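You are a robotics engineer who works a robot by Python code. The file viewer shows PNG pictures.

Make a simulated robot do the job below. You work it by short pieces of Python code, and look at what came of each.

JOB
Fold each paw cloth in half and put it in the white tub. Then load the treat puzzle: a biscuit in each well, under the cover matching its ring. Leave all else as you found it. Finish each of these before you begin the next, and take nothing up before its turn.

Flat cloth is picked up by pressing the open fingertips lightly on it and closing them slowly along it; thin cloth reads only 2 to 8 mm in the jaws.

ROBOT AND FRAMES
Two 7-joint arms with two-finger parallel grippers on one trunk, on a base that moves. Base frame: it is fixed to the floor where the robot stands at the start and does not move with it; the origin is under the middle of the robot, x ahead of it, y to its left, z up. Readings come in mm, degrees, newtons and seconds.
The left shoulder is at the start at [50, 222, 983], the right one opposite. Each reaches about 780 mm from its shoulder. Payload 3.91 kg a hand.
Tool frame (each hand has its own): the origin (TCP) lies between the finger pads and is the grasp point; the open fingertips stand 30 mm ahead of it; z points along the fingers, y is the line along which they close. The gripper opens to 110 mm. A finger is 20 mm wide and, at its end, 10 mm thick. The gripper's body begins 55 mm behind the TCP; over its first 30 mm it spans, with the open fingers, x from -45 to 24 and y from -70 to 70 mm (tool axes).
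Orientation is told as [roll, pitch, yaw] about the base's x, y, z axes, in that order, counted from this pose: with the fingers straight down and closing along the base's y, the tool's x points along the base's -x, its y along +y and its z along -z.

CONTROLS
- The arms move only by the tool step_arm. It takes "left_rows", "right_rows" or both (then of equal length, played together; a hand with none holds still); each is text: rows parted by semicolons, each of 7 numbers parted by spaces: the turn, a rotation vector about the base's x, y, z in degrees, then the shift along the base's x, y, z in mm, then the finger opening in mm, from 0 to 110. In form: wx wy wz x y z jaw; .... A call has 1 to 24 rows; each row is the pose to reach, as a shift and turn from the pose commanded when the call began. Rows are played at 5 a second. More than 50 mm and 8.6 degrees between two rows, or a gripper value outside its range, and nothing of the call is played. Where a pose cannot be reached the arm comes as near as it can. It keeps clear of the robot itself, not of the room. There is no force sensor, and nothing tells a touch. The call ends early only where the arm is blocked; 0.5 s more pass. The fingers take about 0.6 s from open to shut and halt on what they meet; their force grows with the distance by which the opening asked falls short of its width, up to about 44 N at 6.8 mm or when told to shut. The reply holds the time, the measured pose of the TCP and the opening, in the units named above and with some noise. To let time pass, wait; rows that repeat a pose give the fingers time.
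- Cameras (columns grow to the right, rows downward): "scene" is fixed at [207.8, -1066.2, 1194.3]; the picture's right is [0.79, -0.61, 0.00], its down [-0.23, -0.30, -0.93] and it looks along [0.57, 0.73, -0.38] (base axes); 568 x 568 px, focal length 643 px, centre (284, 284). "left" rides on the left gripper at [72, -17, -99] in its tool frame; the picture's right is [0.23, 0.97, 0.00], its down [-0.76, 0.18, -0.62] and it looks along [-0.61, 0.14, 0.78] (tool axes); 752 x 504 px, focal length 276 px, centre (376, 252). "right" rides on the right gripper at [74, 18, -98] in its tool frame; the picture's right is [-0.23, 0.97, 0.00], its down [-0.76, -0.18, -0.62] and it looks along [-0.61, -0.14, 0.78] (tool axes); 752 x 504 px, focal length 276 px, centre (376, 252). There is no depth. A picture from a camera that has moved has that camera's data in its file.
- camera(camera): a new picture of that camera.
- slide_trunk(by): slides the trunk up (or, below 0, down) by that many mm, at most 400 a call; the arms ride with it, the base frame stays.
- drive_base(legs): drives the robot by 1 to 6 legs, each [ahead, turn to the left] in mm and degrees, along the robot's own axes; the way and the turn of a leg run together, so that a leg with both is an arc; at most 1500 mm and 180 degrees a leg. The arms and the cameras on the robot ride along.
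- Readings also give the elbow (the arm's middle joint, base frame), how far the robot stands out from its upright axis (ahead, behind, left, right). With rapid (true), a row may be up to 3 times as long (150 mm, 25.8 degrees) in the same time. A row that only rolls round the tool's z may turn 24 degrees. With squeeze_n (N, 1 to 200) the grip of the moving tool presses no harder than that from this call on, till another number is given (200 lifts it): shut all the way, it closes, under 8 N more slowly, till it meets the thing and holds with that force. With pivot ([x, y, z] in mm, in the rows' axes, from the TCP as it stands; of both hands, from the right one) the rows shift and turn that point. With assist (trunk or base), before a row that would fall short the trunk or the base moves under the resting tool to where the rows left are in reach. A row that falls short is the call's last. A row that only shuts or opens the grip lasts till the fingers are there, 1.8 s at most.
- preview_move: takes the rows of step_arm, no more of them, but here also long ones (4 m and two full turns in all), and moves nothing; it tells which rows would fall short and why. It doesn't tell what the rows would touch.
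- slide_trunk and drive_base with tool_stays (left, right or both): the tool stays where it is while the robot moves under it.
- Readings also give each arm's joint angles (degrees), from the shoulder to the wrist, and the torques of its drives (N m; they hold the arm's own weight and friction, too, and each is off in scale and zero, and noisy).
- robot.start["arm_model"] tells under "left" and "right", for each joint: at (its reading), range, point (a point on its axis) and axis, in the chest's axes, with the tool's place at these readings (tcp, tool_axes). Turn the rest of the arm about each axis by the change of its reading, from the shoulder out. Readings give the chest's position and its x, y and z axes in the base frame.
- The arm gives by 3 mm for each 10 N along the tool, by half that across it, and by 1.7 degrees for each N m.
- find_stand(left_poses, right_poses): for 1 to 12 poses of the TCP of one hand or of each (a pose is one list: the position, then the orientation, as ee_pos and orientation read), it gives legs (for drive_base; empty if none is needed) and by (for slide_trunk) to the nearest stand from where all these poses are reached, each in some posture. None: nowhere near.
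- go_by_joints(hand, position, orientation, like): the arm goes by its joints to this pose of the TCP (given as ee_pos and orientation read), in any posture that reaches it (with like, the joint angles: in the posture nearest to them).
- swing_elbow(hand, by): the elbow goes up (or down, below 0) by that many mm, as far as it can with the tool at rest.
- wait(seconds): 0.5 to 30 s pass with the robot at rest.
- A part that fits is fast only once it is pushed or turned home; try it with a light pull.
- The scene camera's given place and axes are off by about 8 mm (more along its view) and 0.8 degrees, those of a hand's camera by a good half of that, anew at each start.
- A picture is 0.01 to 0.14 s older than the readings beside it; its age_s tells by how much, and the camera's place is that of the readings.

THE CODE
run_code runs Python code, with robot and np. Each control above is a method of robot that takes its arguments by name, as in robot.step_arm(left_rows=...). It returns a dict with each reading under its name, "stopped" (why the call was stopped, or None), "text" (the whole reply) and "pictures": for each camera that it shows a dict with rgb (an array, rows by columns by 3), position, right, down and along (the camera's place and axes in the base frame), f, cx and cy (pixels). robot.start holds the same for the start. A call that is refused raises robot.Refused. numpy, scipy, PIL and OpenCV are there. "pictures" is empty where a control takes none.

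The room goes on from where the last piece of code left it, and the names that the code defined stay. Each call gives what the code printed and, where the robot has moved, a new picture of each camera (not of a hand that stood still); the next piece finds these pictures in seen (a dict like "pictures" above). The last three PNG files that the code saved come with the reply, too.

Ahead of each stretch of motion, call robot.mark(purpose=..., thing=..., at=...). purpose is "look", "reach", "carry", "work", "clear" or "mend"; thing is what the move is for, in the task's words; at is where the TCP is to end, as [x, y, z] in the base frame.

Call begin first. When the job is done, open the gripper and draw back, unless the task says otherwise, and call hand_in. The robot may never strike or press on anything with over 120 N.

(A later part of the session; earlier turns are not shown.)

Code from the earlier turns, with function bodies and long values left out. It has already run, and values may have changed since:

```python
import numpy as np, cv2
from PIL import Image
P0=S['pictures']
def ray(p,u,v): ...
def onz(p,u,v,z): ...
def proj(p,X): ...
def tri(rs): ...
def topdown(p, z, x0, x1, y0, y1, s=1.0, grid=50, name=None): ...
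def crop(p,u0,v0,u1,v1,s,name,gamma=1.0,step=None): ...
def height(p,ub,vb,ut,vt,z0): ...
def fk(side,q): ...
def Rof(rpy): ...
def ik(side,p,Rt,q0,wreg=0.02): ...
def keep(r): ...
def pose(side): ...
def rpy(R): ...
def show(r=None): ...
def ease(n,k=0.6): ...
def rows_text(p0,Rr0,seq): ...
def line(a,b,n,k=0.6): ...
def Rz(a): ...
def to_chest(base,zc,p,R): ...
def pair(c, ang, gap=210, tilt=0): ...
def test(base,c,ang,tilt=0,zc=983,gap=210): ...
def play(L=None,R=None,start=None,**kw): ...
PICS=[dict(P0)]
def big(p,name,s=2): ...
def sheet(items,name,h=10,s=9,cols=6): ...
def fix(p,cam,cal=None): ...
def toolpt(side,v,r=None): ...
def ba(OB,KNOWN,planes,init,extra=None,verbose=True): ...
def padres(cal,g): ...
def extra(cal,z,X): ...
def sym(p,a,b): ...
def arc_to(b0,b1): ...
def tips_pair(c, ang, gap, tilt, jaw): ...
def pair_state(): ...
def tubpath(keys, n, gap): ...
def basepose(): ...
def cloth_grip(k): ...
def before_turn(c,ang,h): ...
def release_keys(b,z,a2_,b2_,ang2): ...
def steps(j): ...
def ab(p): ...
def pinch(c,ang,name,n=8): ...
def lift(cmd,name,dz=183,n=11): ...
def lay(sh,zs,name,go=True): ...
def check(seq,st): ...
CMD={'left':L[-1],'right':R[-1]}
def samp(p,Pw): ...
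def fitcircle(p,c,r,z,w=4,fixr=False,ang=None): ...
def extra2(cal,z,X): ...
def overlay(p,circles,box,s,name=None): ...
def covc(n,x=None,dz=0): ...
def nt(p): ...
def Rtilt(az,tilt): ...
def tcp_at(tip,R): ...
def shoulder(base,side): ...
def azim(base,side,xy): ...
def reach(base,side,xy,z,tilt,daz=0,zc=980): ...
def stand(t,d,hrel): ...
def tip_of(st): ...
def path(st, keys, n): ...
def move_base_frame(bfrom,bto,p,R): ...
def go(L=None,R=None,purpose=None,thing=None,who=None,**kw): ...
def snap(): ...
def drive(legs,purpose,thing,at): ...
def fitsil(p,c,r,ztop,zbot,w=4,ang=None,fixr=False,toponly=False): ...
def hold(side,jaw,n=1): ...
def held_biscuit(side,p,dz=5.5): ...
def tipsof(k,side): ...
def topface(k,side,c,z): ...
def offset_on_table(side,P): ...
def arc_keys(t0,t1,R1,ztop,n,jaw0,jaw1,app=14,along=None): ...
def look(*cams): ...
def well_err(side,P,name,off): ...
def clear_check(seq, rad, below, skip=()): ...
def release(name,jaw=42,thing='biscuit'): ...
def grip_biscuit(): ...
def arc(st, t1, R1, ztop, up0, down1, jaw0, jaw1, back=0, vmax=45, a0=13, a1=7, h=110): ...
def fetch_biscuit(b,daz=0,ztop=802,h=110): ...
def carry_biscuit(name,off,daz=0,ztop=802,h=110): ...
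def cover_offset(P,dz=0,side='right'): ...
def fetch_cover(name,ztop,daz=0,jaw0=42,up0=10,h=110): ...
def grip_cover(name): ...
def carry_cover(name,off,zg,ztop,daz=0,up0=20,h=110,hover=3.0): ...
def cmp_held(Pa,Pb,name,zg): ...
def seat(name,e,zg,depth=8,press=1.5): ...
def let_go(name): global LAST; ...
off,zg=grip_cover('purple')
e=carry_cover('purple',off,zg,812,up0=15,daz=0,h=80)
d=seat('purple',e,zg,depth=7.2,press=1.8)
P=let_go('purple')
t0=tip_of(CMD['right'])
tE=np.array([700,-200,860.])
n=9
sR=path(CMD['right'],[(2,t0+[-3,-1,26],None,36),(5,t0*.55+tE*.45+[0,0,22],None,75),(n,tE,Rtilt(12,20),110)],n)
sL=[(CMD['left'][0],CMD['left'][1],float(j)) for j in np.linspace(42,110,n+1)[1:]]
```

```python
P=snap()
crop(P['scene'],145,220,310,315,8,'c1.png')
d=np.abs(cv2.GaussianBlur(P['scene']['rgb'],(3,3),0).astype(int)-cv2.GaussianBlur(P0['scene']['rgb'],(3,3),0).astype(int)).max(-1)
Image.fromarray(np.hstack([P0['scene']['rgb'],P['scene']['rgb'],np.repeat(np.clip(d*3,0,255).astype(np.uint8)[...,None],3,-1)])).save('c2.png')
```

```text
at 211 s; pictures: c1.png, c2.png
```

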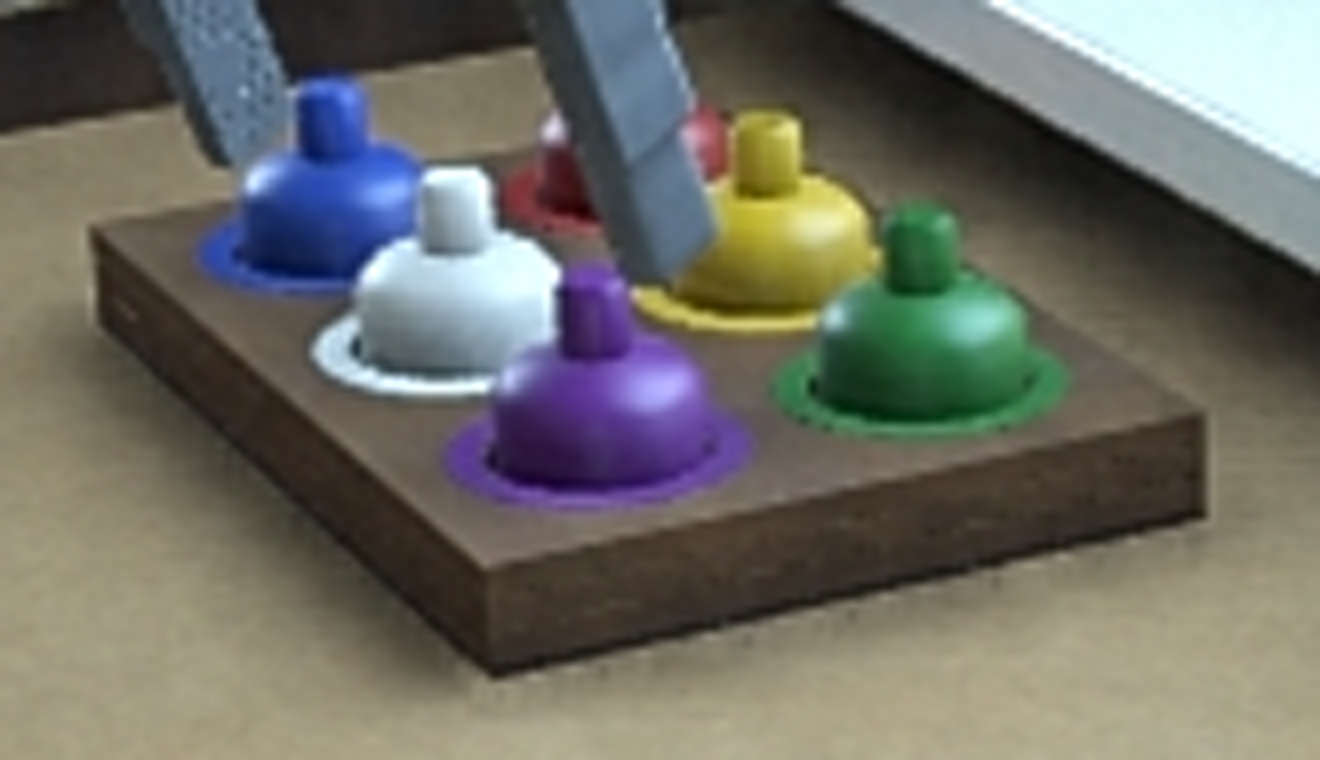

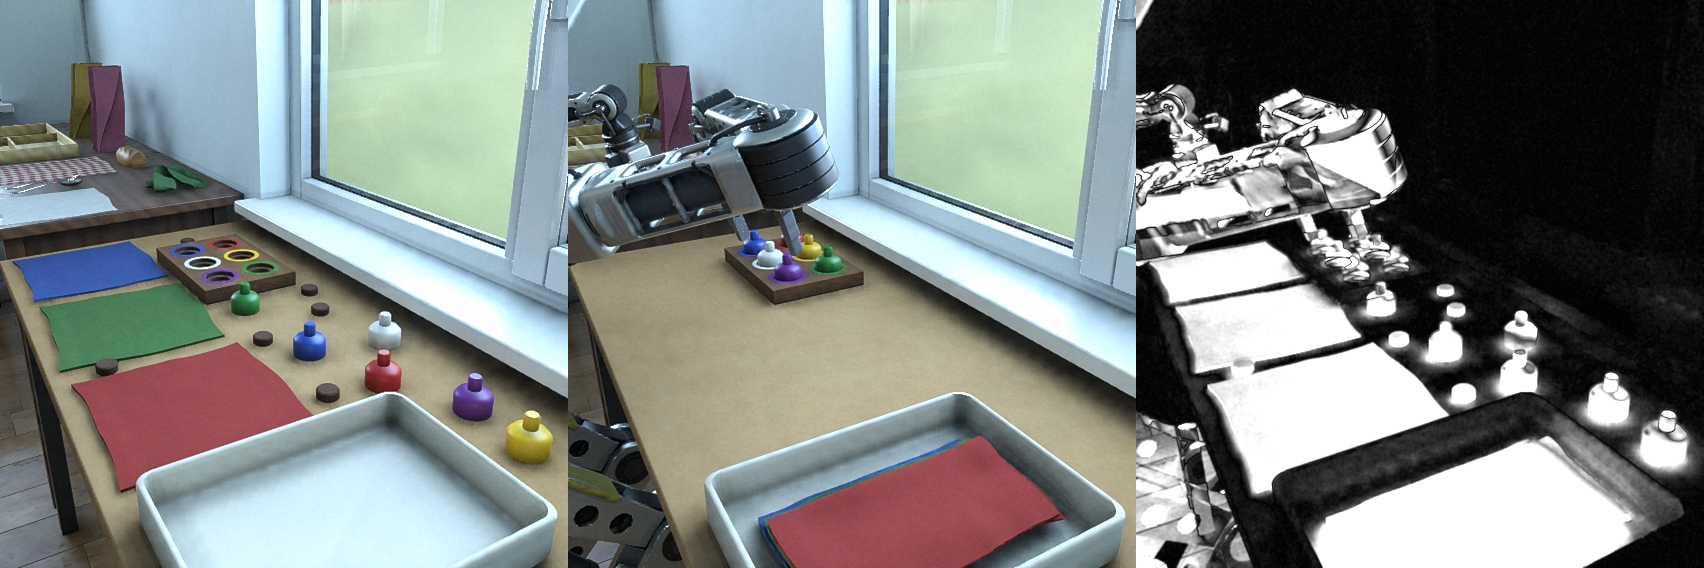

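Request:
hand_in()

```text
Handed in.
```

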